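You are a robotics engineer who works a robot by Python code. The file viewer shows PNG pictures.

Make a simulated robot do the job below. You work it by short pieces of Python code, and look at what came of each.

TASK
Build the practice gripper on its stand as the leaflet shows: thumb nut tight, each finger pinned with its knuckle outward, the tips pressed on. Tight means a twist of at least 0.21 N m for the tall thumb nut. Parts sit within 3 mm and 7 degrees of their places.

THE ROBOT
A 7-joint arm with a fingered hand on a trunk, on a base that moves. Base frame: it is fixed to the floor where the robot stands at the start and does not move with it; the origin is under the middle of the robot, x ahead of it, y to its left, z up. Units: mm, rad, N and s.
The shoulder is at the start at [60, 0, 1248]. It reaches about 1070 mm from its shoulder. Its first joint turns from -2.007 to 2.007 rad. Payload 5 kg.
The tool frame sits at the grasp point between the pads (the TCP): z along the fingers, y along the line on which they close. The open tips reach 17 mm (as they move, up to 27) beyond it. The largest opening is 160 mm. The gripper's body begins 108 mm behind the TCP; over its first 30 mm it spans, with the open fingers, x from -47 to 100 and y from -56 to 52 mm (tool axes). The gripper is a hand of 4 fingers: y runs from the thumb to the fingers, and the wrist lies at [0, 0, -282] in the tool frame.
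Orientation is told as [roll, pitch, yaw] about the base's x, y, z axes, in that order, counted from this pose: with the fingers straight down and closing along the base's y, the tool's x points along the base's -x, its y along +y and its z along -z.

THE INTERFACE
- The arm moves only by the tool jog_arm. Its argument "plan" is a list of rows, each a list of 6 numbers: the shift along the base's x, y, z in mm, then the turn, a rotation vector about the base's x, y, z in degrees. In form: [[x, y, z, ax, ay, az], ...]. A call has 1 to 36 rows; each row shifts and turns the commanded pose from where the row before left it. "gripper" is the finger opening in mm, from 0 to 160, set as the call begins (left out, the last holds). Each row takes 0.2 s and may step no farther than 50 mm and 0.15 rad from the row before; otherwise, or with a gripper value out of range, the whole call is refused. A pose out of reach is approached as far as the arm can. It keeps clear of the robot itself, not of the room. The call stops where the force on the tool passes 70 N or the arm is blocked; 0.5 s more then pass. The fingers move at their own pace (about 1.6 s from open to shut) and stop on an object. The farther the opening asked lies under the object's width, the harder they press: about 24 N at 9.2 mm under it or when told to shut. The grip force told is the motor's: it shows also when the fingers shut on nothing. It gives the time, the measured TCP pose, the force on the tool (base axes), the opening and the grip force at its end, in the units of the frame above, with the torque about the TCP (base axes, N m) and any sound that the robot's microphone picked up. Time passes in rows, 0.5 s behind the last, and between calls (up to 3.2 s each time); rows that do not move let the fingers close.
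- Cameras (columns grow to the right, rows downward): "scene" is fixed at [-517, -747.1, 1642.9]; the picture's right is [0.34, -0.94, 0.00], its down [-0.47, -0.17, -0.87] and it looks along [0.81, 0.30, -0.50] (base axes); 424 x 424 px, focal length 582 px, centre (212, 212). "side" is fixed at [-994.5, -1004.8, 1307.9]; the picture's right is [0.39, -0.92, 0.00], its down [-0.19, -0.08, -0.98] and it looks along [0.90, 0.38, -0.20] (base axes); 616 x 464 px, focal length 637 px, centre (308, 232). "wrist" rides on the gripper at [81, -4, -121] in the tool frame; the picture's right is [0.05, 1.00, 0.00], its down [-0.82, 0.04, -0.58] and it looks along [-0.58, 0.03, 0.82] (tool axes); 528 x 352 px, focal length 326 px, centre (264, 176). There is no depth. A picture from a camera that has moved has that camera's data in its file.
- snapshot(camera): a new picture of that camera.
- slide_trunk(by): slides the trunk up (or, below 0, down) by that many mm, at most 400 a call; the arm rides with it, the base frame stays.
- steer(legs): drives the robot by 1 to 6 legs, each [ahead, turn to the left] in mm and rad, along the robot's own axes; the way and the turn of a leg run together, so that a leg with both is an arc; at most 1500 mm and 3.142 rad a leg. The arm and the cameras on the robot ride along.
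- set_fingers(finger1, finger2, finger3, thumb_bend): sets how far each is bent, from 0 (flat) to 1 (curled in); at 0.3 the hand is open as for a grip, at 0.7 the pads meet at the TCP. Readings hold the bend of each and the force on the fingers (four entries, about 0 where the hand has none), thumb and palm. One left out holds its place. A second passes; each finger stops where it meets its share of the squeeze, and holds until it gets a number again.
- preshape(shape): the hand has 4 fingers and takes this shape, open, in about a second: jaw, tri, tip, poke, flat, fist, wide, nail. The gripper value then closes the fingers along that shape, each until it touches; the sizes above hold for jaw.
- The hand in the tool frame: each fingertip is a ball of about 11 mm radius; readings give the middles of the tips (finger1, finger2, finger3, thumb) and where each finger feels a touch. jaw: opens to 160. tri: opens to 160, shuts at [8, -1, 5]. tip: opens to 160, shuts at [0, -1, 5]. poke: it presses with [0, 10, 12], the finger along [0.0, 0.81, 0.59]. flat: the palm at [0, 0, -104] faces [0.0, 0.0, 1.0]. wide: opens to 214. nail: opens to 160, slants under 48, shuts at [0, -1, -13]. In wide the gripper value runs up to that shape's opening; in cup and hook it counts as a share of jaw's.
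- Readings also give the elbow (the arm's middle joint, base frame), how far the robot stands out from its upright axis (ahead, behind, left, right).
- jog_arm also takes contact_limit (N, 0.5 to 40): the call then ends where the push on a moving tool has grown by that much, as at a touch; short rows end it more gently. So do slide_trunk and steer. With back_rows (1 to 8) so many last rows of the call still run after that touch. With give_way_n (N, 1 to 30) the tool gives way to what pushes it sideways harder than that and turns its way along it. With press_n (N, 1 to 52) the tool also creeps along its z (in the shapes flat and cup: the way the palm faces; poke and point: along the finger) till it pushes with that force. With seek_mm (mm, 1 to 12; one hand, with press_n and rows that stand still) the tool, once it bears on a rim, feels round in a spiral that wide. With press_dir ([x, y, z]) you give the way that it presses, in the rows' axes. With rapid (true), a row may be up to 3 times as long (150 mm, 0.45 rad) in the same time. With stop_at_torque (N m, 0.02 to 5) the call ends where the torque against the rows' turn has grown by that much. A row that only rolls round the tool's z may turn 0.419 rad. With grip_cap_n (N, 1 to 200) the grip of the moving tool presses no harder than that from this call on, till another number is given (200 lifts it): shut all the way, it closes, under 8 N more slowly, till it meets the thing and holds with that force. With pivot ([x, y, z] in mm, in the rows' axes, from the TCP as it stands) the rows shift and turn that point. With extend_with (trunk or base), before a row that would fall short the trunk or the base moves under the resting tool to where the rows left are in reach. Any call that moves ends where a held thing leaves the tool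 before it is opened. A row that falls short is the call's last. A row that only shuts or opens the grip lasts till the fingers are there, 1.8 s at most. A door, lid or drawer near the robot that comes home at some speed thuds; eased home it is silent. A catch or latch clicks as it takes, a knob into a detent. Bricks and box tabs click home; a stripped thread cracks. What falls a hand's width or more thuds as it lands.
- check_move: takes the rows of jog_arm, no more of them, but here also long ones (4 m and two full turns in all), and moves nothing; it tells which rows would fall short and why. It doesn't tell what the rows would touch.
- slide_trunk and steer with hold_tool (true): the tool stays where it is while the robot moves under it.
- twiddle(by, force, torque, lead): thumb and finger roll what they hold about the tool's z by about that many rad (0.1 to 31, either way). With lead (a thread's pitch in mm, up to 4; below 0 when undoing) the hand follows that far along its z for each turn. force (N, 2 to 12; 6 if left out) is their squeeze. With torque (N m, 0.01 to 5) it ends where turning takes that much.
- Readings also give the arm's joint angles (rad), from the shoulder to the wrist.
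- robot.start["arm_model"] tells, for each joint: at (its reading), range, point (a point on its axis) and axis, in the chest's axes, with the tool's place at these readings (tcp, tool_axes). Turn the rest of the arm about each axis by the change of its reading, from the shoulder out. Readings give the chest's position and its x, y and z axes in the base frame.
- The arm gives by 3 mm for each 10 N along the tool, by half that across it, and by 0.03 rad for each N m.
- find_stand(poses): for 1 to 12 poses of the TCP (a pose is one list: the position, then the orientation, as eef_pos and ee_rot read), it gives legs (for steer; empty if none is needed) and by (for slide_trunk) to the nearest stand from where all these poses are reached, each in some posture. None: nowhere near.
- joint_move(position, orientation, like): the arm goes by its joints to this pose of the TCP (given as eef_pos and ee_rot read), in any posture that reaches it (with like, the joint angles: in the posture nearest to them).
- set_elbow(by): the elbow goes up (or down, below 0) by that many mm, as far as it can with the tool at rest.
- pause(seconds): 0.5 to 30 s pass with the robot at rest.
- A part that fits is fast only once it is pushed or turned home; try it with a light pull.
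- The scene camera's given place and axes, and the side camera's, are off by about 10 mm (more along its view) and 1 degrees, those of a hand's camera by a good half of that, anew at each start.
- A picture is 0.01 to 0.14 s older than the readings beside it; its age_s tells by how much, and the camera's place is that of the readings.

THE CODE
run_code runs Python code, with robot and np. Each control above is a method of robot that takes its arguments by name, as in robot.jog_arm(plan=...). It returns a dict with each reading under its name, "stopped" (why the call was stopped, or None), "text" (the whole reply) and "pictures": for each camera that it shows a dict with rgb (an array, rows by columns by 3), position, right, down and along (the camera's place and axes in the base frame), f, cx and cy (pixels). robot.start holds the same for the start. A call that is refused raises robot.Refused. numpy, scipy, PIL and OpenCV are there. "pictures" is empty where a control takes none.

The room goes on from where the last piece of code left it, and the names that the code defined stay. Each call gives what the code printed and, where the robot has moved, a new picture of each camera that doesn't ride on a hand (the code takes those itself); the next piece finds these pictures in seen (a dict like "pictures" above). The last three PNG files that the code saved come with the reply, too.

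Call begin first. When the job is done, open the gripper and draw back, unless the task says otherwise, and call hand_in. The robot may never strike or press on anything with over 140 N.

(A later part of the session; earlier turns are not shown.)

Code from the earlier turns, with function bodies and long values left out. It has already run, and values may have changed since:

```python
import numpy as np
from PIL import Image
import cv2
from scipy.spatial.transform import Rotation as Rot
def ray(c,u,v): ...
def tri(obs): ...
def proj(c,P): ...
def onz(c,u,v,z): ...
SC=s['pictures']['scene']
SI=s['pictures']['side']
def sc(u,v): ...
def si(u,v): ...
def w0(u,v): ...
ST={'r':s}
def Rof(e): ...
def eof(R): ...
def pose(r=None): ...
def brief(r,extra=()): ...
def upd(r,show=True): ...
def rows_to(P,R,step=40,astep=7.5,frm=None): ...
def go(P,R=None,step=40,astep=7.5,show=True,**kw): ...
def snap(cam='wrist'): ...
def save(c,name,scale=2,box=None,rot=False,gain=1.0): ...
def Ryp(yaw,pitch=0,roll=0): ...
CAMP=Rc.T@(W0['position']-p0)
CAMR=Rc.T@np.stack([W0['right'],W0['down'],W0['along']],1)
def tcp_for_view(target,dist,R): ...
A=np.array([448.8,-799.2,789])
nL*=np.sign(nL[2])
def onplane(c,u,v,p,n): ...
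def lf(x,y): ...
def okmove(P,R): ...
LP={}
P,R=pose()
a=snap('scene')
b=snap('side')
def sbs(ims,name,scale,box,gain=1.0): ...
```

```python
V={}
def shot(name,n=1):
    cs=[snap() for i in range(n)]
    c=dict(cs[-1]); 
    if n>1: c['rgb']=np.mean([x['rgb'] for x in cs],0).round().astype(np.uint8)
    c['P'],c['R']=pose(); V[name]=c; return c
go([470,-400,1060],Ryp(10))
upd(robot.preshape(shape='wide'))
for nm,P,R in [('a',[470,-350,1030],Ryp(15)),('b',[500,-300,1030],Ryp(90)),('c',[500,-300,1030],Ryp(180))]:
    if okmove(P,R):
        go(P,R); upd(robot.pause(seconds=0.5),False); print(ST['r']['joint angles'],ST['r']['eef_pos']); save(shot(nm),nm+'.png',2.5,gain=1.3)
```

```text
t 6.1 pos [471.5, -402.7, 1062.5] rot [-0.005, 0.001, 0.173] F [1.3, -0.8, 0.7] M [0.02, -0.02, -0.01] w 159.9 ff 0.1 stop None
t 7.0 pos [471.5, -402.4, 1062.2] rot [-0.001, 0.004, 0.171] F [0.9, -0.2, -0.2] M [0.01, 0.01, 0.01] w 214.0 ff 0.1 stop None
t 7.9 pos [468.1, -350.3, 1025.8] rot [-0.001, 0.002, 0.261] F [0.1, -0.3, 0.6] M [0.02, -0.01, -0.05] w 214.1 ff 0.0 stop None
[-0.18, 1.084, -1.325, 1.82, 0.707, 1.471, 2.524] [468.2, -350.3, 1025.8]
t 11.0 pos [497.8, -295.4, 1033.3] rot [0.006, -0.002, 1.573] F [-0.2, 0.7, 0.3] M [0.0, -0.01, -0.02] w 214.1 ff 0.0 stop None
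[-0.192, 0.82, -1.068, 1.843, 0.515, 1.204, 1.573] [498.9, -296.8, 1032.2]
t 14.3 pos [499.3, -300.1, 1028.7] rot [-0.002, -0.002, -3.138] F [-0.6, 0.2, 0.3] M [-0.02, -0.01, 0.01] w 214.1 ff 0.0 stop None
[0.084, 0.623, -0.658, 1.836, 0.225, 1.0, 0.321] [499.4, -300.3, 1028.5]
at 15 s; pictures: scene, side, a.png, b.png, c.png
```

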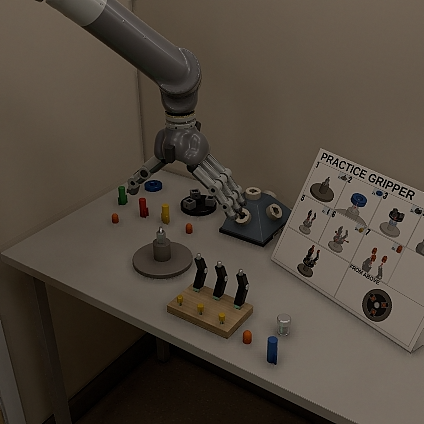

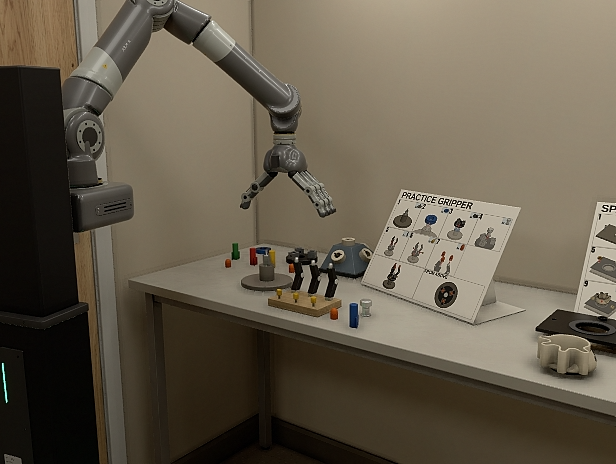

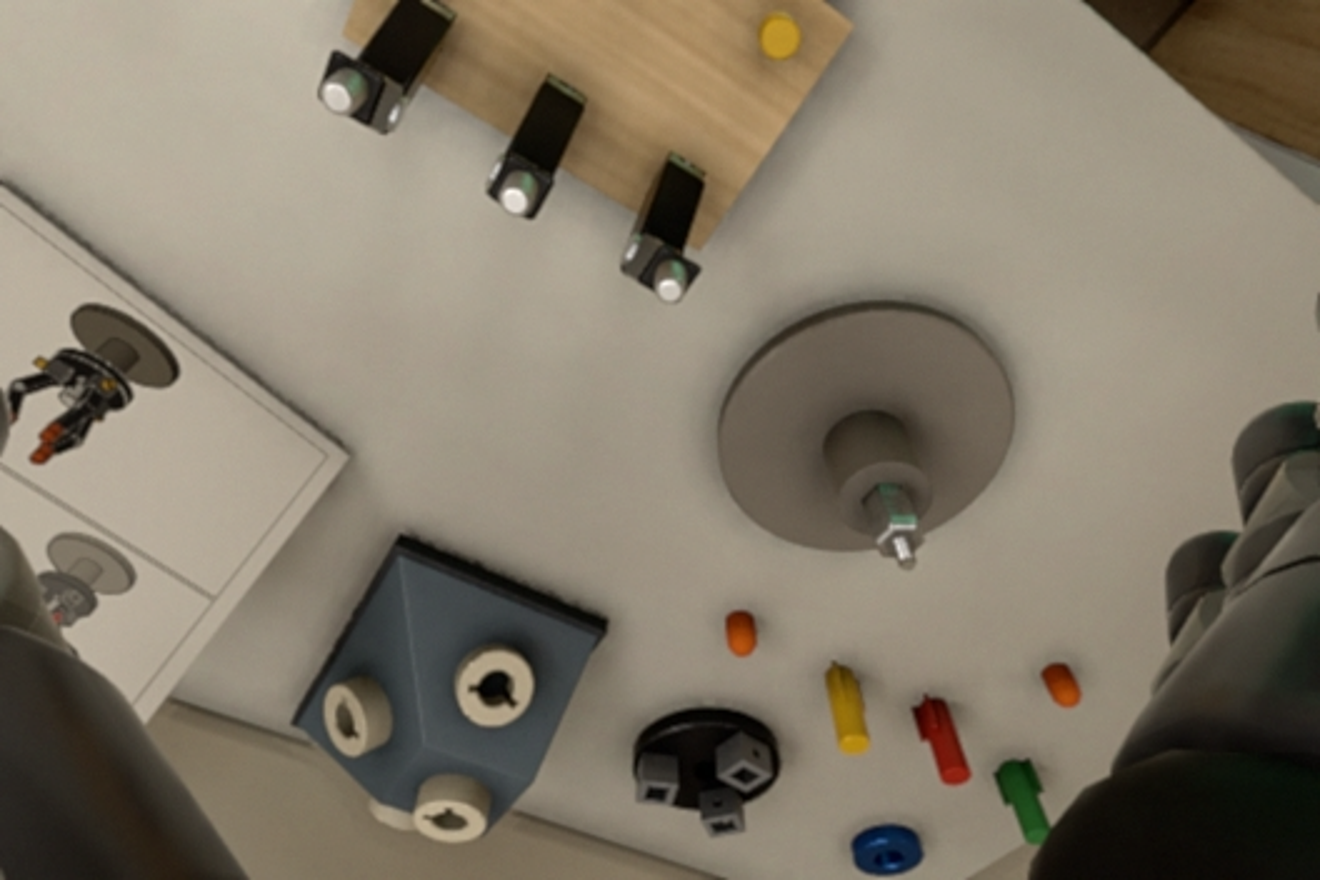

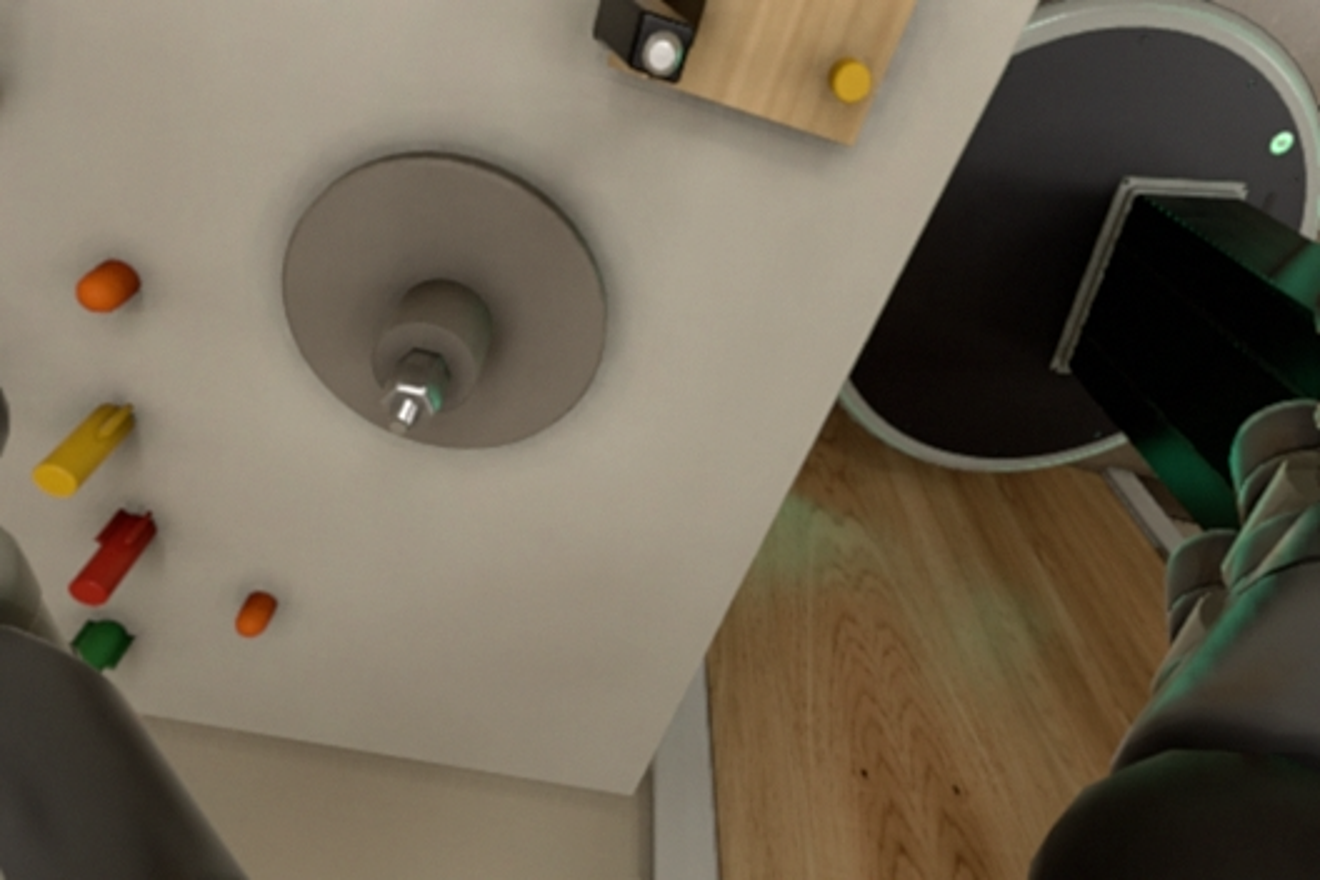

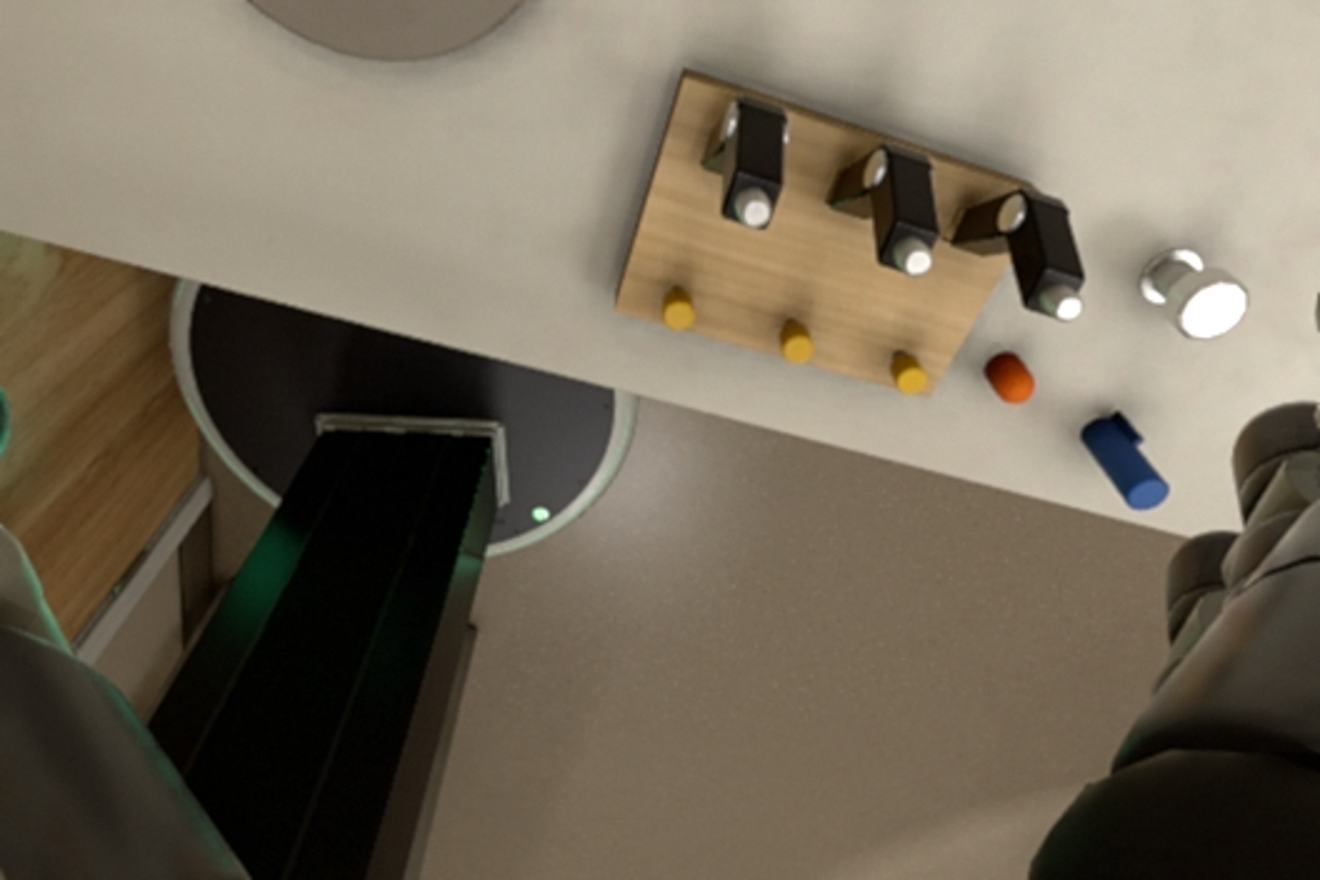

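```python
def perr(P,R):
    p,Rc=pose(); return np.array(P)-p, np.degrees(Rot.from_matrix(R@Rc.T).as_rotvec())
P=np.array([500,-380,1000.]);R=Ryp(180)
go(P,R);print(perr(P,R))
for i in range(4):
    upd(robot.pause(seconds=0.5),False);print(perr(P,R),ST['r']['chest position'])
go(P,R);print(perr(P,R))
for i in range(3):
    upd(robot.pause(seconds=0.5),False);print(perr(P,R),ST['r']['chest position'])
go(P,R);print(perr(P,R))
for i in range(3):
    upd(robot.pause(seconds=0.5),False);print(perr(P,R),ST['r']['chest position'])
```

```text
t 15.8 pos [498.5, -376.9, 1003.2] rot [-0.005, -0.003, 3.142] F [0.6, -0.4, -0.4] M [-0.03, 0.02, -0.01] w 214.1 ff 0.0 stop None
(array([ 1.5, -3.1, -3.2]), array([-0.29, -0.17, -0.02]))
(array([ 1.9, -3. , -3.4]), array([-0.11, -0.06,  0.09])) [-0.2, 0.1, 1248.9]
(array([ 1.9, -2.8, -3.3]), array([-0.11, -0.06,  0.09])) [-0.1, -0.1, 1248.9]
(array([ 1.9, -2.8, -3.4]), array([-0.11, -0.06,  0.09])) [-0.1, -0.1, 1248.9]
(array([ 1.9, -2.8, -3.3]), array([-0.11, -0.06,  0.09])) [-0.1, -0.1, 1248.9]
t 18.6 pos [500.1, -380.5, 999.1] rot [-0.004, 0.005, -3.133] F [0.5, 0.7, 0.1] M [0.0, 0.02, -0.02] w 214.1 ff 0.0 stop None
(array([-0.1,  0.5,  0.9]), array([-0.23,  0.29, -0.49]))
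(array([-0.1,  0.5,  1.1]), array([-0.23,  0.29, -0.44])) [-0.0, -0.1, 1248.9]
(array([0. , 0.5, 1. ]), array([-0.23,  0.29, -0.44])) [-0.1, -0.1, 1248.9]
(array([0. , 0.5, 1. ]), array([-0.23,  0.29, -0.44])) [-0.1, -0.1, 1248.9]
t 20.7 pos [500.5, -381.1, 1001.2] rot [-0.002, -0.003, 3.14] F [-0.4, 0.4, -0.1] M [-0.02, -0.01, -0.01] w 214.1 ff 0.1 stop None
(array([-0.5,  1.1, -1.2]), array([-0.11, -0.17,  0.09]))
(array([-0.6,  1.2, -1.3]), array([-0.11, -0.17,  0.09])) [-0.1, -0.1, 1248.9]
(array([-0.7,  1.2, -1.3]), array([-0.11, -0.17,  0.09])) [-0.1, -0.1, 1248.9]
(array([-0.6,  1.2, -1.3]), array([-0.11, -0.17,  0.09])) [-0.1, -0.1, 1248.9]
at 22 s; pictures: scene, side
```

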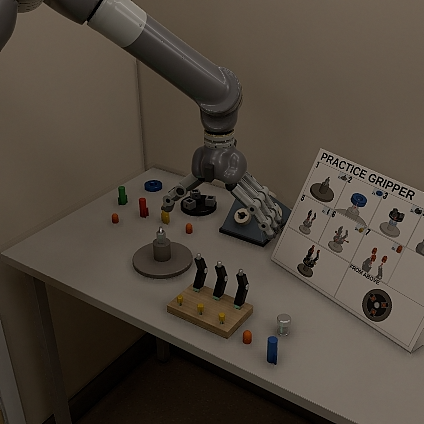

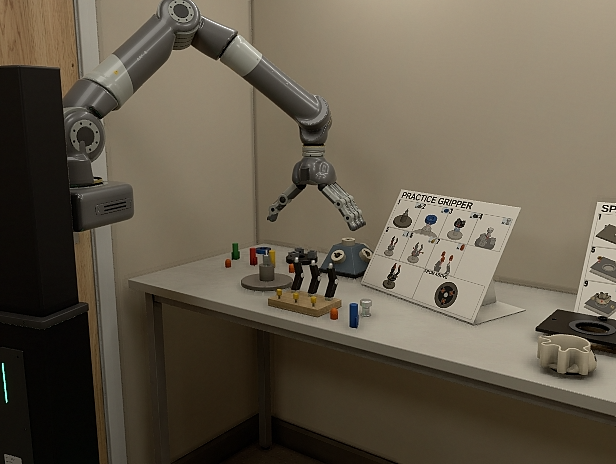

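```python
CMD={'P':pose()[0],'R':pose()[1]}
def sync():
    CMD['P'],CMD['R']=pose()
def cerr():
    p,Rc=pose(); return np.r_[p-CMD['P'], np.degrees(Rot.from_matrix(Rc@CMD['R'].T).as_rotvec())]
def mv(P,R=None,step=40,astep=7.5,show=False,settle=1,check=True,**kw):
    if R is None: R=CMD['R']
    P=np.array(P,float)
    rows=rows_to(P,R,step,astep,frm=(CMD['P'],CMD['R']))
    if check:
        t=robot.check_move(plan=rows[:36])['text'] if len(rows)<=36 else robot.check_move(plan=rows_to(P,R,150,20,frm=(CMD['P'],CMD['R'])))['text']
        if 'every row is in reach' not in t: raise RuntimeError('CHECK '+t[:500])
    rows=rows+[[0.]*6]*settle
    while rows:
        r=upd(robot.jog_arm(plan=rows[:36],**kw),show); rows=rows[36:]
        if r['stopped']:
            sync(); print('STOPPED',r['stopped']); return r
    CMD['P'],CMD['R']=P,R
    return r
def shot(name,n=1):
    cs=[snap() for i in range(n)]
    c=dict(cs[-1]); 
    if n>1: c['rgb']=np.mean([x['rgb'] for x in cs],0).round().astype(np.uint8)
    c['P'],c['R']=pose(); c['cP'],c['cR']=CMD['P'].copy(),CMD['R'].copy(); c['q']=ST['r']['joint angles']; V[name]=c; return c
T=np.array([410,-400,840.])
i=0
for yaw,pit,d in [(180,0,300),(220,0,300),(260,0,300),(260,20,300),(180,25,260),(135,0,300),(90,0,300),(90,25,260),(45,0,300),(20,15,290)]:
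    R=Ryp(yaw,pit);P=tcp_for_view(T,d,R); 
    if P[2]<975: P=tcp_for_view(T,d+(975-P[2])/abs((R@CAMR[:,2])[2]),R)
    try: mv(P,R)
    except RuntimeError as e: print(yaw,pit,e); continue
    shot('k%d'%i); i+=1
    print(yaw,pit,P,cerr(),ST['r']['chest position'])
Image.fromarray(np.vstack([np.hstack([V['k%d'%(j*3+k)]['rgb'] for k in range(3)]) for j in range(i//3)])).save('m.png')
```

```text
180 0 [ 511.76 -393.83  975.  ] [ 1.04 -0.47  0.2  -0.34 -0.11 -0.03] [-0.3, -0.0, 1248.9]
220 0 [ 483.99 -329.86  975.  ] [ 1.31 -1.44 -2.9  -0.01 -0.16 -0.09] [-0.1, -0.1, 1248.9]
260 0 [ 421.6  -298.71  975.  ] [ 0.   -1.09 -2.1  -0.1  -0.22  0.31] [-0.1, -0.1, 1248.9]
260 20 [ 412.32 -353.95  988.07] [ 1.78 -0.45 -3.57  0.34 -0.33  0.03] [0.7, -0.7, 1248.3]
180 25 [ 439.7  -394.82  975.  ] [ 1.2   1.22 -1.1  -0.21 -0.04 -0.07] [-0.2, -0.3, 1247.1]
135 0 [ 486.32 -467.6   975.  ] [ 0.38 -0.2  -3.5  -0.41  0.32  0.05] [-0.0, -0.3, 1247.1]
90 0 [ 416.17 -501.76  975.  ] [ 2.43 -1.74 -1.9   0.12  0.17 -0.27] [-0.1, -0.4, 1247.1]
90 25 [ 415.18 -429.7   975.  ] [ 1.42 -2.1  -1.9  -0.1   0.21 -0.09] [-0.1, -0.1, 1247.0]
45 0 [ 342.4  -476.32  975.  ] [ 1.3   0.62 -3.    0.16 -0.   -0.14] [-0.2, 0.1, 1247.0]
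20 15 [ 359.84 -424.03  975.  ] [ 3.16 -1.37 -2.8  -0.14  0.39 -0.23] [-0.3, -0.5, 1247.0]
at 40 s; pictures: scene, side, m.png
```

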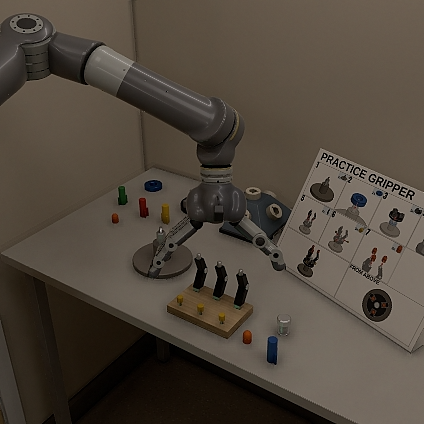

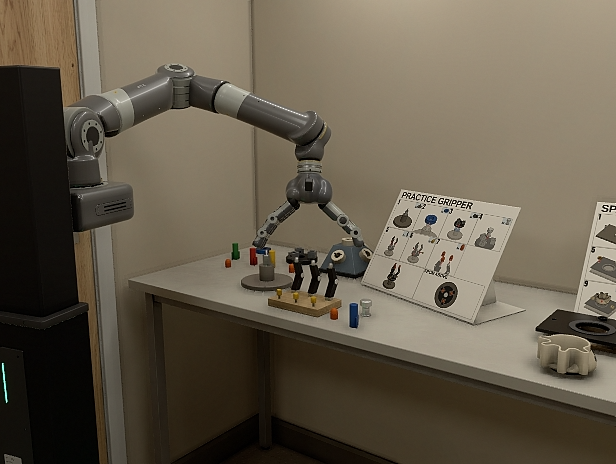

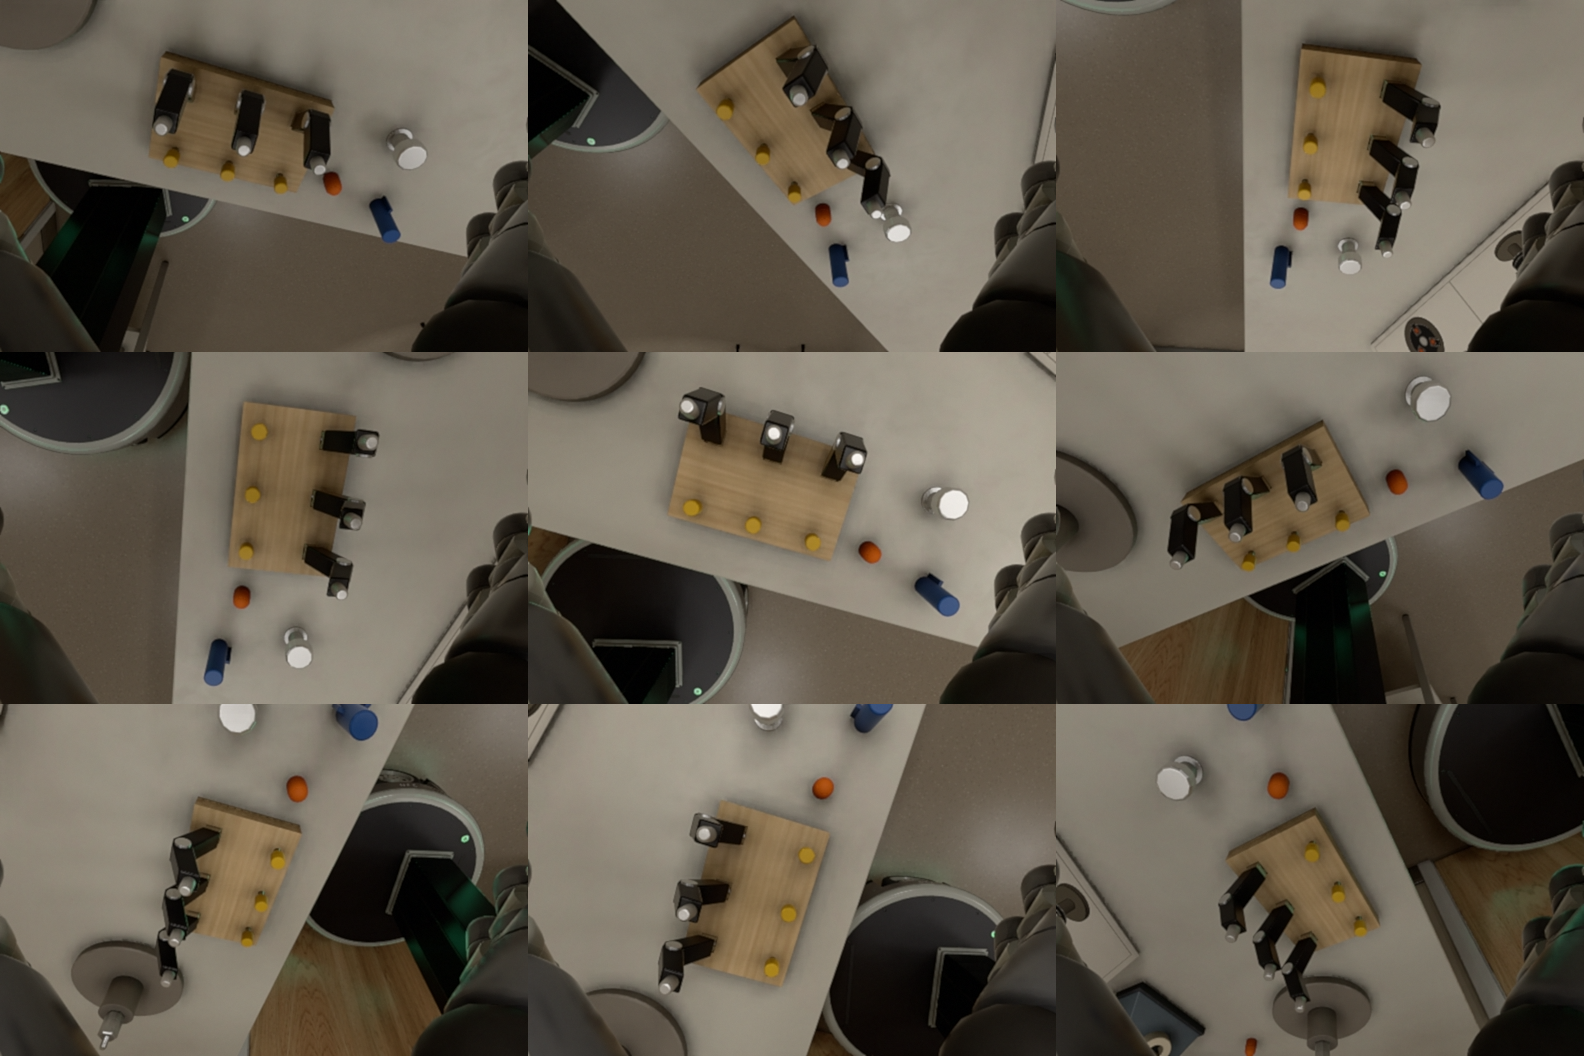

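```python
from scipy.optimize import least_squares
from scipy import ndimage as ndi
def blobs(c,kind):
    im=c['rgb'].astype(float); r,g,b=im[...,0],im[...,1],im[...,2]
    if kind=='y': m=(b/(r+1)<0.33)&(g/(r+1)>0.62)&(g/(r+1)<0.9)&(r>55)
    if kind=='o': m=(b/(r+1)<0.42)&(g/(r+1)<0.58)&(g/(r+1)>0.22)&(r>55)
    if kind=='b': m=(b>r*1.45)&(b>g*1.15)&(b>25)
    m=ndi.binary_fill_holes(ndi.binary_opening(m,iterations=1))
    L,n=ndi.label(m);out=[]
    for i in range(1,n+1):
        ys,xs=np.nonzero(L==i)
        if len(xs)>25 and xs.min()>0 and ys.min()>0 and xs.max()<im.shape[1]-1 and ys.max()<im.shape[0]-1: out.append((xs.mean()+.5,ys.mean()+.5,len(xs)))
    return out
def near(c,kind,P,rad=14):
    uv=proj(c,P);bs=blobs(c,kind)
    if not bs: return None
    b=min(bs,key=lambda b:np.hypot(b[0]-uv[0],b[1]-uv[1]))
    return b if np.hypot(b[0]-uv[0],b[1]-uv[1])<rad else None
for k in ['k0','k4','k7']: print(k,np.array(blobs(V[k],'y')),np.array(blobs(V[k],'o')))
pts={}
for nm,a,b in [('pin1',(171,158),(163,156)),('pin2',(227,171),(225,174)),('pin3',(281,183),(285,190)),('tip3',(332,183),(342,200))]:
    pts[nm]=tri([(V['k0'],*a),(V['k4'],*b)])[0]
pts['tip2']=tri([(V['a'],741/2.5,633/2.5),(V['b'],107/2.5,286/2.5)])[0]
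pts['tip1']=tri([(V['a'],1061/2.5,685/2.5),(V['b'],256/2.5,613/2.5)])[0]
print(pts)
```

```text
k0 [[172.03 157.87 214.  ]
 [228.13 172.91 145.  ]
 [280.57 184.25 167.  ]] [[333.13 185.21 249.  ]]
k4 [[164.63 155.45 248.  ]
 [225.24 172.86 210.  ]
 [284.33 189.76 198.  ]] [[342.66 200.85 310.  ]]
k7 [[278.28 151.77 202.  ]
 [260.42 209.34 219.  ]
 [243.78 263.55 235.  ]] [[295.11  84.38 337.  ]]
{'pin1': array([ 427.33, -311.69,  838.69]), 'pin2': array([ 413.31, -364.18,  836.27]), 'pin3': array([ 400.85, -417.82,  835.85]), 'tip3': array([ 388.65, -475.15,  816.01]), 'tip2': array([ 748.93, -204.5 ,  803.86]), 'tip1': array([729.42,  12.65, 805.83])}
at 40 s; pictures: none, as the robot has not moved
```

```python
def sub(c,b,kind):
    # subpixel centroid with chroma alpha
    im=c['rgb'].astype(float);r=int(np.sqrt(b[2]/np.pi)*1.5+3);x0,y0=int(b[0])-r,int(b[1])-r
    if x0<0 or y0<0 or x0+2*r+1>528 or y0+2*r+1>352: return b[:2]
    w=im[y0:y0+2*r+1,x0:x0+2*r+1]
    f=w[...,2]/(w[...,0]+1)
    lo,hi=(0.22,0.5) if kind=='y' else (0.25,0.8)
    a=np.clip((hi-f)/(hi-lo),0,1)
    m=a>0.5;L,n=ndi.label(m);m=ndi.binary_dilation(ndi.binary_fill_holes(L==L[r,r]),iterations=1)
    a=np.where(ndi.binary_erosion(m,iterations=2),1,a*m)
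    ys,xs=np.mgrid[:2*r+1,:2*r+1]
    return (x0+(xs*a).sum()/a.sum()+.5,y0+(ys*a).sum()/a.sum()+.5)
obs=[]
names=['a','b','c']+['k%d'%i for i in range(10)]
for vn in names:
    for pn,P in pts.items():
        kind='y' if pn[:3]=='pin' else 'o'
        if (P-V[vn]['position'])@V[vn]['along']<50: continue
        b=near(V[vn],kind,P,16)
        if b: obs.append((vn,pn,*sub(V[vn],b,kind)))
print(len(obs))
def campose(c):
    # tool pose implied by the picture's own camera data
    Rc=np.stack([c['right'],c['down'],c['along']],1); Rt=Rc@CAMR.T
    return c['position']-Rt@CAMP,Rt
for vn in names[:5]: print(campose(V[vn])[0]-V[vn]['P'],np.degrees(Rot.from_matrix(campose(V[vn])[1]@V[vn]['R'].T).as_rotvec()))
def ba(obs,pts,fixf=True,sp=0.7,sr=0.003,spx=0.35):
    vs=sorted({o[0] for o in obs});ps=sorted({o[1] for o in obs})
    def unpack(x): return x[:3],x[3:6],x[6:8],x[8:8+3*len(ps)].reshape(-1,3),x[8+3*len(ps):].reshape(-1,6)
    def res(x):
        dp,dr,intr,X,D=unpack(x);Rm=CAMR@Rot.from_rotvec(dr).as_matrix();out=[]
        Rs=Rot.from_rotvec(D[:,3:]).as_matrix()
        for vn,pn,u,v in obs:
            i=vs.index(vn);c=V[vn];Rt=Rs[i]@c['R'];Pt=c['P']+D[i,:3]
            d=(Rt@Rm).T@(X[ps.index(pn)]-Pt-Rt@(CAMP+dp));xy=d[:2]/d[2];xy=xy*(1+intr[1]*(xy@xy))
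            out+= [((326.2+intr[0])*xy[0]+264-u)/spx,((326.2+intr[0])*xy[1]+176-v)/spx]
        return np.r_[out,(D[:,:3]/sp).ravel(),(D[:,3:]/sr).ravel(),dp/6,dr/0.012,intr/([0.01,1e-5] if fixf else [10,0.1])]
    x0=np.r_[np.zeros(8),np.array([pts[p] for p in ps]).ravel(),np.zeros(6*len(vs))]
    so=least_squares(res,x0,loss='soft_l1',f_scale=2,x_scale='jac')
    dp,dr,intr,X,D=unpack(so.x);cov=np.linalg.inv(so.jac.T@so.jac);sd=np.sqrt(np.diag(cov))
    print('dp',dp,'+-',sd[:3],'dr',np.degrees(dr),'+-',np.degrees(sd[3:6]),'intr',intr,sd[6:8],'rms',np.sqrt(np.mean(so.fun[:2*len(obs)]**2))*spx,'cost',so.cost)
    return dp,dr,dict(zip(ps,X)),dict(zip(vs,D))
dp,dr,X,D=ba(obs,pts,False)
dp,dr,X,D=ba(obs,pts)
print(X)
for k in D:
    print(k,D[k][:3],np.degrees(D[k][3:]), (V[k]['P']+D[k][:3]-V[k]['cP']) if 'cP' in V[k] else '')
```

```text
50
[-2.31 -1.62  3.29] [-0.14 -0.06 -0.09]
[ 0.05 -1.08  1.83] [ 0.1  -0.25  0.03]
[1.82 1.71 3.58] [ 0.04 -0.04 -0.05]
[1.79 0.17 1.68] [ 0.08  0.07 -0.21]
[-0.33  2.6   1.76] [-0.01  0.08 -0.01]
dp [ 0.44  3.91 -2.85] +- [2.3  1.05 3.06] dr [-0.09 -0.1   0.05] +- [0.21 0.19 0.2 ] intr [-3.4  -0.01] [4.01 0.02] rms 0.13533615809136823 cost 12.675861600437624
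dp [ 2.35  3.33 -5.75] +- [1.17 0.94 1.59] dr [-0.08 -0.02  0.08] +- [0.2  0.18 0.19] intr [-0. -0.] [0.01 0.  ] rms 0.13830811573889554 cost 13.405714434726555
{'pin1': array([ 423.42, -315.53,  834.67]), 'pin2': array([ 410.05, -368.9 ,  834.95]), 'pin3': array([ 396.52, -422.42,  834.87]), 'tip1': array([725.26,  13.33, 810.62]), 'tip2': array([ 742.79, -204.34,  810.13]), 'tip3': array([ 381.93, -483.01,  810.9 ])}
a [-0.34 -0.14 -0.12] [-0.04  0.1  -0.05] 
b [-0.17  0.    0.09] [0.01 0.01 0.07] 
c [-0.04  0.21  0.22] [0.05 0.01 0.11] 
k0 [-0.01  0.02  0.1 ] [ 0.03 -0.01  0.07] [ 1.03 -0.45  0.3 ]
k1 [-0.63  0.16  0.15] [0.08 0.07 0.02] [ 0.68 -1.28 -2.75]
k2 [0.41 0.13 0.29] [-0.03 -0.04 -0.05] [ 0.41 -0.95 -1.81]
k3 [0.33 0.12 0.14] [-0.05 -0.03 -0.1 ] [ 2.11 -0.33 -3.42]
k4 [-0.26 -0.52 -0.6 ] [-0.1   0.05 -0.1 ] [ 0.94  0.71 -1.7 ]
k5 [0.21 0.23 0.15] [ 0.03 -0.02 -0.02] [ 0.59  0.03 -3.35]
k6 [-0.4  -0.49 -0.45] [-0.09  0.05  0.05] [ 2.04 -2.22 -2.35]
k7 [ 0.57 -0.01 -0.15] [-0.02 -0.06 -0.06] [ 1.99 -2.11 -2.05]
k8 [0.51 0.02 0.08] [ 0.01 -0.09  0.  ] [ 1.8   0.64 -2.92]
k9 [-0.17  0.22  0.04] [0.02 0.01 0.01] [ 2.99 -1.16 -2.76]
at 40 s; pictures: none, as the robot has not moved
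```

```python
for vn in names:
    c=V[vn]; Rc=np.stack([c['right'],c['down'],c['along']],1)
    print(vn,c['R'].T@(c['position']-c['P']),np.degrees(Rot.from_matrix(c['R'].T@Rc@CAMR.T).as_rotvec()), (c['cR'].T@(c['position']-c['cP']),np.degrees(Rot.from_matrix(c['cR'].T@Rc@CAMR.T).as_rotvec())) if 'cP' in c else '')
bak={vn:(V[vn]['P'],V[vn]['R']) for vn in names}
for vn in names: V[vn]['P'],V[vn]['R']=campose(V[vn])
for sp,sr in [(0.7,0.003),(0.05,0.0002)]:
    dp2,dr2,X2,D2=ba(obs,pts,sp=sp,sr=sr);print(X2)
for vn in names: V[vn]['P'],V[vn]['R']=bak[vn]
dp,dr,X,D=ba(obs,pts,sp=0.05,sr=0.0002)
```

```text
a [  81.99   -4.44 -124.74] [ 0.15 -0.03  0.09] 
b [  80.56   -3.48 -123.18] [ 0.25 -0.1  -0.04] 
c [  80.99   -5.48 -125.11] [0.04 0.04 0.05] 
k0 [  81.24   -3.61 -123.06] [ 0.08 -0.08  0.21] (array([  82.04,   -3.83, -123.4 ]), array([-0.26,  0.04,  0.24]))
k1 [  80.83   -6.01 -123.15] [ 0.05 -0.06  0.01] (array([  80.67,   -4.19, -120.4 ]), array([-0.07,  0.05,  0.1 ]))
k2 [  81.73   -2.53 -124.19] [-0.02  0.03  0.19] (array([  80.77,   -3.27, -122.  ]), array([-0.25, -0.03, -0.11]))
k3 [  81.97   -3.29 -122.53] [-0.01 -0.11  0.22] (array([  79.77,   -2.15, -119.77]), array([-0.25,  0.29,  0.1 ]))
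k4 [  82.61   -4.4  -121.8 ] [ 0.07 -0.1   0.14] (array([  83.14,   -6.12, -120.34]), array([-0.14, -0.06,  0.12]))
k5 [  80.95   -5.11 -123.77] [0.19 0.09 0.1 ] (array([  81.24,   -6.42, -120.3 ]), array([-0.32,  0.15,  0.06]))
k6 [  80.93   -4.52 -123.38] [ 0.1   0.07 -0.02] (array([  82.94,   -6.93, -121.3 ]), array([-0.08, -0.04,  0.25]))
k7 [  80.4    -5.21 -121.71] [ 0.06 -0.15 -0.02] (array([  81.3 ,   -7.12, -119.21]), array([-0.16, -0.05, -0.03]))
k8 [  80.14   -4.12 -123.77] [-0.03 -0.03  0.16] (array([  79.04,   -4.65, -120.6 ]), array([-0.15, -0.15,  0.29]))
k9 [  81.12   -3.5  -124.  ] [-0.04 -0.09  0.08] (array([  77.11,   -5.69, -122.52]), array([-0.11,  0.32,  0.3 ]))
dp [ 0.1   3.82 -4.95] +- [1.17 0.95 1.63] dr [0.02 0.04 0.03] +- [0.2  0.18 0.19] intr [-0.  0.] [0.01 0.  ] rms 0.13663765072535972 cost 13.857692460308552
{'pin1': array([ 423.93, -315.08,  835.82]), 'pin2': array([ 410.58, -368.35,  836.09]), 'pin3': array([ 397.06, -421.77,  835.96]), 'tip1': array([723.42,  10.86, 815.41]), 'tip2': array([ 740.85, -205.17,  815.21]), 'tip3': array([ 382.45, -482.29,  811.82])}
dp [-1.68  3.17 -6.46] +- [0.84 0.55 0.56] dr [0.41 0.15 0.06] +- [0.16 0.1  0.07] intr [-0.  0.] [0.01 0.  ] rms 0.48451456174263324 cost 84.7592662575272
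{'pin1': array([ 423.83, -315.2 ,  836.02]), 'pin2': array([ 410.62, -368.26,  836.47]), 'pin3': array([ 397.16, -421.59,  836.28]), 'tip1': array([725.72,  14.4 , 810.31]), 'tip2': array([ 745.1 , -202.76,  808.97]), 'tip3': array([ 382.53, -482.21,  811.64])}
dp [ 2.07  4.64 -6.48] +- [0.8  0.53 0.5 ] dr [ 0.05 -0.25  0.07] +- [0.15 0.09 0.06] intr [ 0. -0.] [0.01 0.  ] rms 0.4504356001122598 cost 71.6402749473471
at 40 s; pictures: none, as the robot has not moved
```

```python
# nominal picture-camera in tool frame (mean of many readings)
PC=np.mean([V[v]['R'].T@(V[v]['position']-V[v]['P']) for v in names],0)
PR=Rot.from_matrix([V[v]['R'].T@np.stack([V[v]['right'],V[v]['down'],V[v]['along']],1) for v in names]).mean().as_matrix()
def fuse(c):
    if 'rP' not in c: c['rP'],c['rR']=c['P'],c['R']; c['raw']={k:c[k] for k in ('position','right','down','along')}
    w=c['raw'];Rc=np.stack([w['right'],w['down'],w['along']],1);Rt=Rot.from_matrix(Rc@PR.T).as_matrix()
    c['R']=Rot.from_matrix([Rt,c['rR']]).mean().as_matrix()
    c['P']=(c['rP']+w['position']-c['R']@PC)/2
for v in names: fuse(V[v])
dp,dr,X,D=ba(obs,pts,sp=0.5,sr=0.002);print(X)
CAL={'p':CAMP+dp,'R':CAMR@Rot.from_rotvec(dr).as_matrix()}
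def setcam(c,D=None):
    Rt,Pt=c['R'],c['P']
    if D is not None: Rt=Rot.from_rotvec(D[3:]).as_matrix()@Rt;Pt=Pt+D[:3]
    Rc=Rt@CAL['R'];c['position']=Pt+Rt@CAL['p'];c['right'],c['down'],c['along']=Rc.T
for v in names: setcam(V[v],D[v])
def shot(name,n=1):
    cs=[snap() for i in range(n)]
    c=dict(cs[-1]); 
    if n>1: c['rgb']=np.mean([x['rgb'] for x in cs],0).round().astype(np.uint8)
    c['P'],c['R']=pose(); c['cP'],c['cR']=CMD['P'].copy(),CMD['R'].copy(); c['q']=ST['r']['joint angles']; c['tips']=np.array(ST['r']['fingertips']); fuse(c); setcam(c); V[name]=c; return c
a,b,c_=V['a'],V['b'],V['c']
def A2(c,x,y,s=2.5): return (c,x/s,y/s)
print('stand top',tri([A2(a,905,560),A2(b,399,428)]))
print('leaf corner',onz(*A2(a,349,457),800))
print('table FL',onz(*A2(b,634,794),800),'edge',onz(*A2(b,1038,0),800),onz(*A2(c_,0,232),800),onz(*A2(c_,1185,536),800))
print('left edge',onz(*A2(b,150,716),800),onz(*A2(a,965,878),800),onz(*A2(a,1030,845),800),'back edge',onz(*A2(a,170,698),800),onz(*A2(a,720,878),800))
print('ring',onz(*A2(a,887,850),806),'palm',onz(*A2(a,706,762),808))
for n_,xy in dict(yel=(842,678),red=(932,712),grn=(1015,772),pyr1=(400,537),pyr2=(608,623),pyr3=(293,725)).items(): print(n_,onz(*A2(a,*xy),802))
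print('wall foot',onz(*A2(c_,205,480),100),onz(*A2(c_,70,652),100))
print(robot.find_stand(poses=[[935,-15,815,0,0,2.0],[440,-540,815,0,0,2.0],[860,-180,815,0,0,2.0]])['text'])
```

```text
dp [ 1.93  3.49 -6.82] +- [1.  0.8 1.2] dr [ 0.01 -0.06  0.07] +- [0.18 0.15 0.14] intr [-0. -0.] [0.01 0.  ] rms 0.14715160057652493 cost 13.67334332802929
{'pin1': array([ 423.67, -315.32,  835.59]), 'pin2': array([ 410.32, -368.62,  835.89]), 'pin3': array([ 396.81, -422.07,  835.79]), 'tip1': array([725.1 ,  13.01, 812.24]), 'tip2': array([ 742.51, -204.46,  812.13]), 'tip3': array([ 382.21, -482.61,  811.68])}
stand top (array([ 588.91, -195.34,  899.48]), array([1.37, 1.37]))
leaf corner [ 688.74 -450.58  800.  ]
table FL [485.14 218.35 800.  ] edge [ 346.84 -341.68  800.  ] [428.02  -6.44 800.  ] [ 274.3 -623.4  800. ]
left edge [831.51 135.51 800.  ] [983.79  95.11 800.  ] [920.61 118.79 800.  ] back edge [ 933.76 -546.78  800.  ] [1047.09 -105.04  800.  ]
ring [953.33   4.04 806.  ] palm [ 881.27 -177.59  808.  ]
yel [ 773.13 -119.82  802.  ]
red [787.25 -44.89 802.  ]
grn [832.12  48.78 802.  ]
pyr1 [ 736.4  -416.55  802.  ]
pyr2 [ 769.28 -282.75  802.  ]
pyr3 [ 936.03 -464.61  802.  ]
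wall foot [-288.5   407.38  100.  ] [-735.22  786.5   100.  ]
legs: [[0.0, -0.464], [335.4, 0.0], [0.0, 0.464]]
by: 0.0
at 40 s; pictures: scene, side
```

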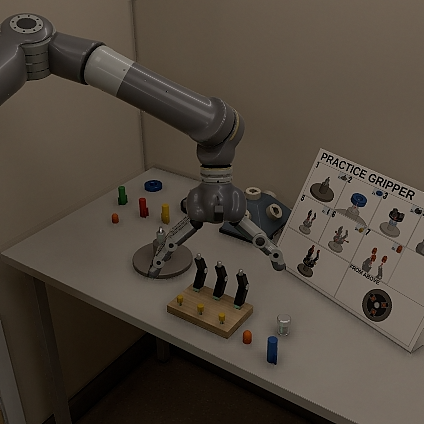

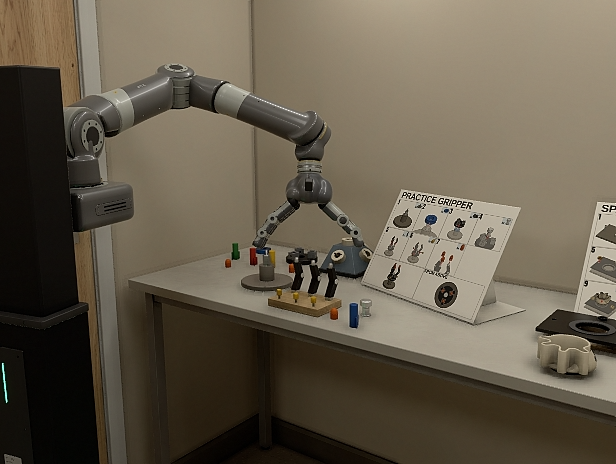

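```python
print('col',[tri([A2(b,1127,180),A2(c_,500,424)]),tri([A2(b,1056,368),A2(c_,318,416)])])
mv([420,-120,1100],Ryp(120))
print(ST['r']['joint angles'],ST['r']['stands out'])
r=upd(robot.steer(legs=[[0,-0.5],[228,0],[0,0.255]]))
print(r['text']); sync()
```

```text
col [(array([ -35.63, -119.52,  265.93]), array([0.85, 0.85])), (array([-40.98, 122.58, 258.98]), array([0.25, 0.25]))]
[-0.962, 0.447, -1.47, 2.262, 0.278, 1.075, 1.461] [543.0, 302.0, 345.0, 345.0]
t 47.8 pos [582.2, -338.2, 1102.8] rot [0.005, -0.003, 1.837] F [-0.2, 0.5, -0.8] M [-0.01, -0.01, -0.02] w 214.1 ff 0.0 stop None
clock: 47.8
eef_pos: [582.2, -338.2, 1102.8]
ee_rot: [0.005, -0.003, 1.837]
force: [-0.2, 0.5, -0.8]
moment: [-0.01, -0.01, -0.02]
width: 214.1
finger_force: 0.0
shape: wide
bend: [0.08, 0.08, 0.08, 0.0]
finger forces: [0.1, 0.0, 0.0, 0.0, 0.0, 0.1]
fingertips: [[29.5, 118.3, -11.8], [-0.1, 118.0, -11.5], [-30.3, 118.2, -10.8], [-0.2, -118.6, -15.6]]
joint angles: [-0.962, 0.449, -1.47, 2.26, 0.278, 1.077, 1.461]
elbow: [422.7, -45.1, 1593.7]
trunk travel left (down, up): [-857.0, 133.0]
robot x, y, heading: [207.2, -109.7, -0.257]
stands out: [543.0, 302.0, 345.0, 345.0]
chest position: [207.3, -112.9, 1247.8]
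chest axes: [[0.9668, -0.2554, 0.0], [0.2554, 0.9668, -0.0002], [0.0001, 0.0002, 1.0]]
at 48 s; pictures: scene, side
```

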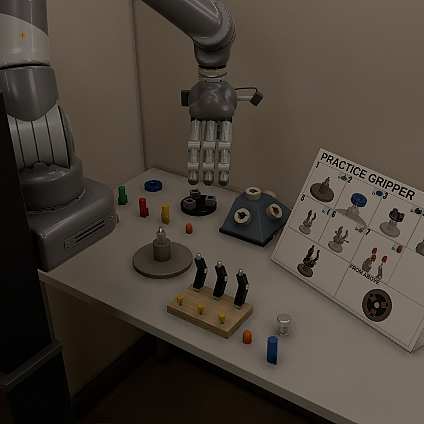

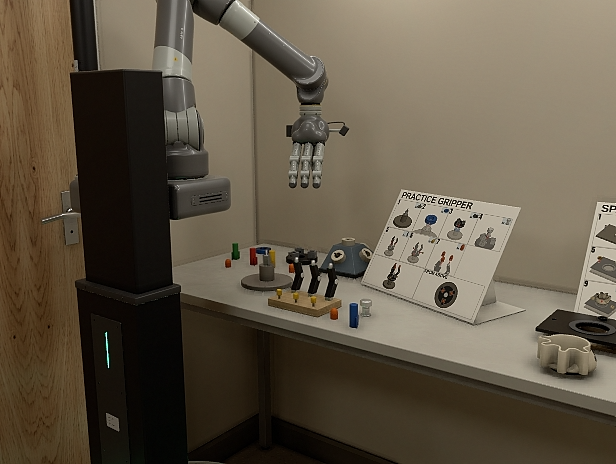

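```python
nT=np.array([0.970,-0.243,0]);tT=np.array([0.243,0.970,0])
def hull(P,R):
    b=np.array([[x,y,z] for x in(-50,50) for y in(-110,135) for z in(-110,17)]+[[110,-25,-121],[110,25,-121],[110,0,-150],[60,60,-282],[-60,60,-282],[60,-60,-282],[-60,-60,-282]])
    W=b@R.T+P
    return dict(back=round(1041-(W@nT).max()),left=round(329-(W@tT).max()),zmin=round(W[:,2].min()))
upd(robot.preshape(shape='jaw'),False)
def view(nm,T,yaw,pit,d,zmin=960,n=1):
    R=Ryp(yaw,pit);P=tcp_for_view(T,d,R)
    if P[2]<zmin: P=tcp_for_view(T,d+(zmin-P[2])/abs((R@CAMR[:,2])[2]),R)
    h=hull(P,R)
    if h['back']<15 or h['left']<15: print('too near wall',nm,h);return
    try: mv(P,R)
    except RuntimeError as e: print(nm,e); return
    print(nm,P,h,cerr(),ST['r']['joint angles']); return shot(nm,n)
STD=np.array([589,-195,870.])
view('s0',STD,105,0,250)
view('s1',STD,166,30,220)
view('s2',[830,-150,810],166,30,280)
view('s3',[850,-100,810],80,0,300)
view('s4',[880,-100,810],35,0,300)
def mosaic(ns,name,cols=2,scale=1.5,gain=1.2):
    ims=[cv2.resize(np.clip(V[n]['rgb']*float(gain),0,255).astype(np.uint8),None,fx=scale,fy=scale,interpolation=cv2.INTER_CUBIC) for n in ns if n in V]
    while len(ims)%cols: ims.append(ims[0]*0)
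    Image.fromarray(np.vstack([np.hstack(ims[j:j+cols]) for j in range(0,len(ims),cols)])).save(name)
mosaic(['s0','s1','s2','s3','s4'],'m.png')
```

```text
s0 [ 611.36 -261.47  960.  ] {'back': 264, 'left': 337, 'zmin': 943} [-2.66 -3.73 -1.2   0.09  0.32  0.25] [-0.785, 0.672, -1.005, 2.356, 0.819, 0.77, 1.403]
s1 CHECK would fall short: row 5, 6, 7, 8, 9 (row 5: joint 4 at its end (1 is at the shoulder); short by 7.0 mm and 0.122 rad; the last pose is in reach with the trunk moved by -300.0 mm; with extend_with the robot looks for a place from which the rows are in reach)
fingertips at the last pose, as now bent (base frame): [[609.0, -292.0, 967.0], [584.0, -285.0, 952.0], [559.0, -279.0, 937.0], [627.0, -106.0, 954.0]]
s2 [ 849.79 -149.17  960.  ] {'back': 129, 'left': 157, 'zmin': 920} [-0.59 -0.23 -0.4  -0.03  0.1  -0.21] [-0.269, 0.6, 0.026, 2.119, 1.121, -0.202, 0.794]
s3 [ 837.14 -211.82  960.  ] {'back': 64, 'left': 267, 'zmin': 943} [ 1.26  0.02 -2.4   0.13 -0.26 -0.24] [0.344, 0.836, 0.623, 1.688, 2.768, -0.96, 0.737]
s4 [ 791.84 -169.98  960.  ] {'back': 116, 'left': 175, 'zmin': 943} [-0.64 -1.72 -3.3   0.05 -0.17 -0.16] [0.398, 0.796, 0.737, 1.869, 2.627, -0.904, 1.7]
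at 58 s; pictures: scene, side, m.png
```

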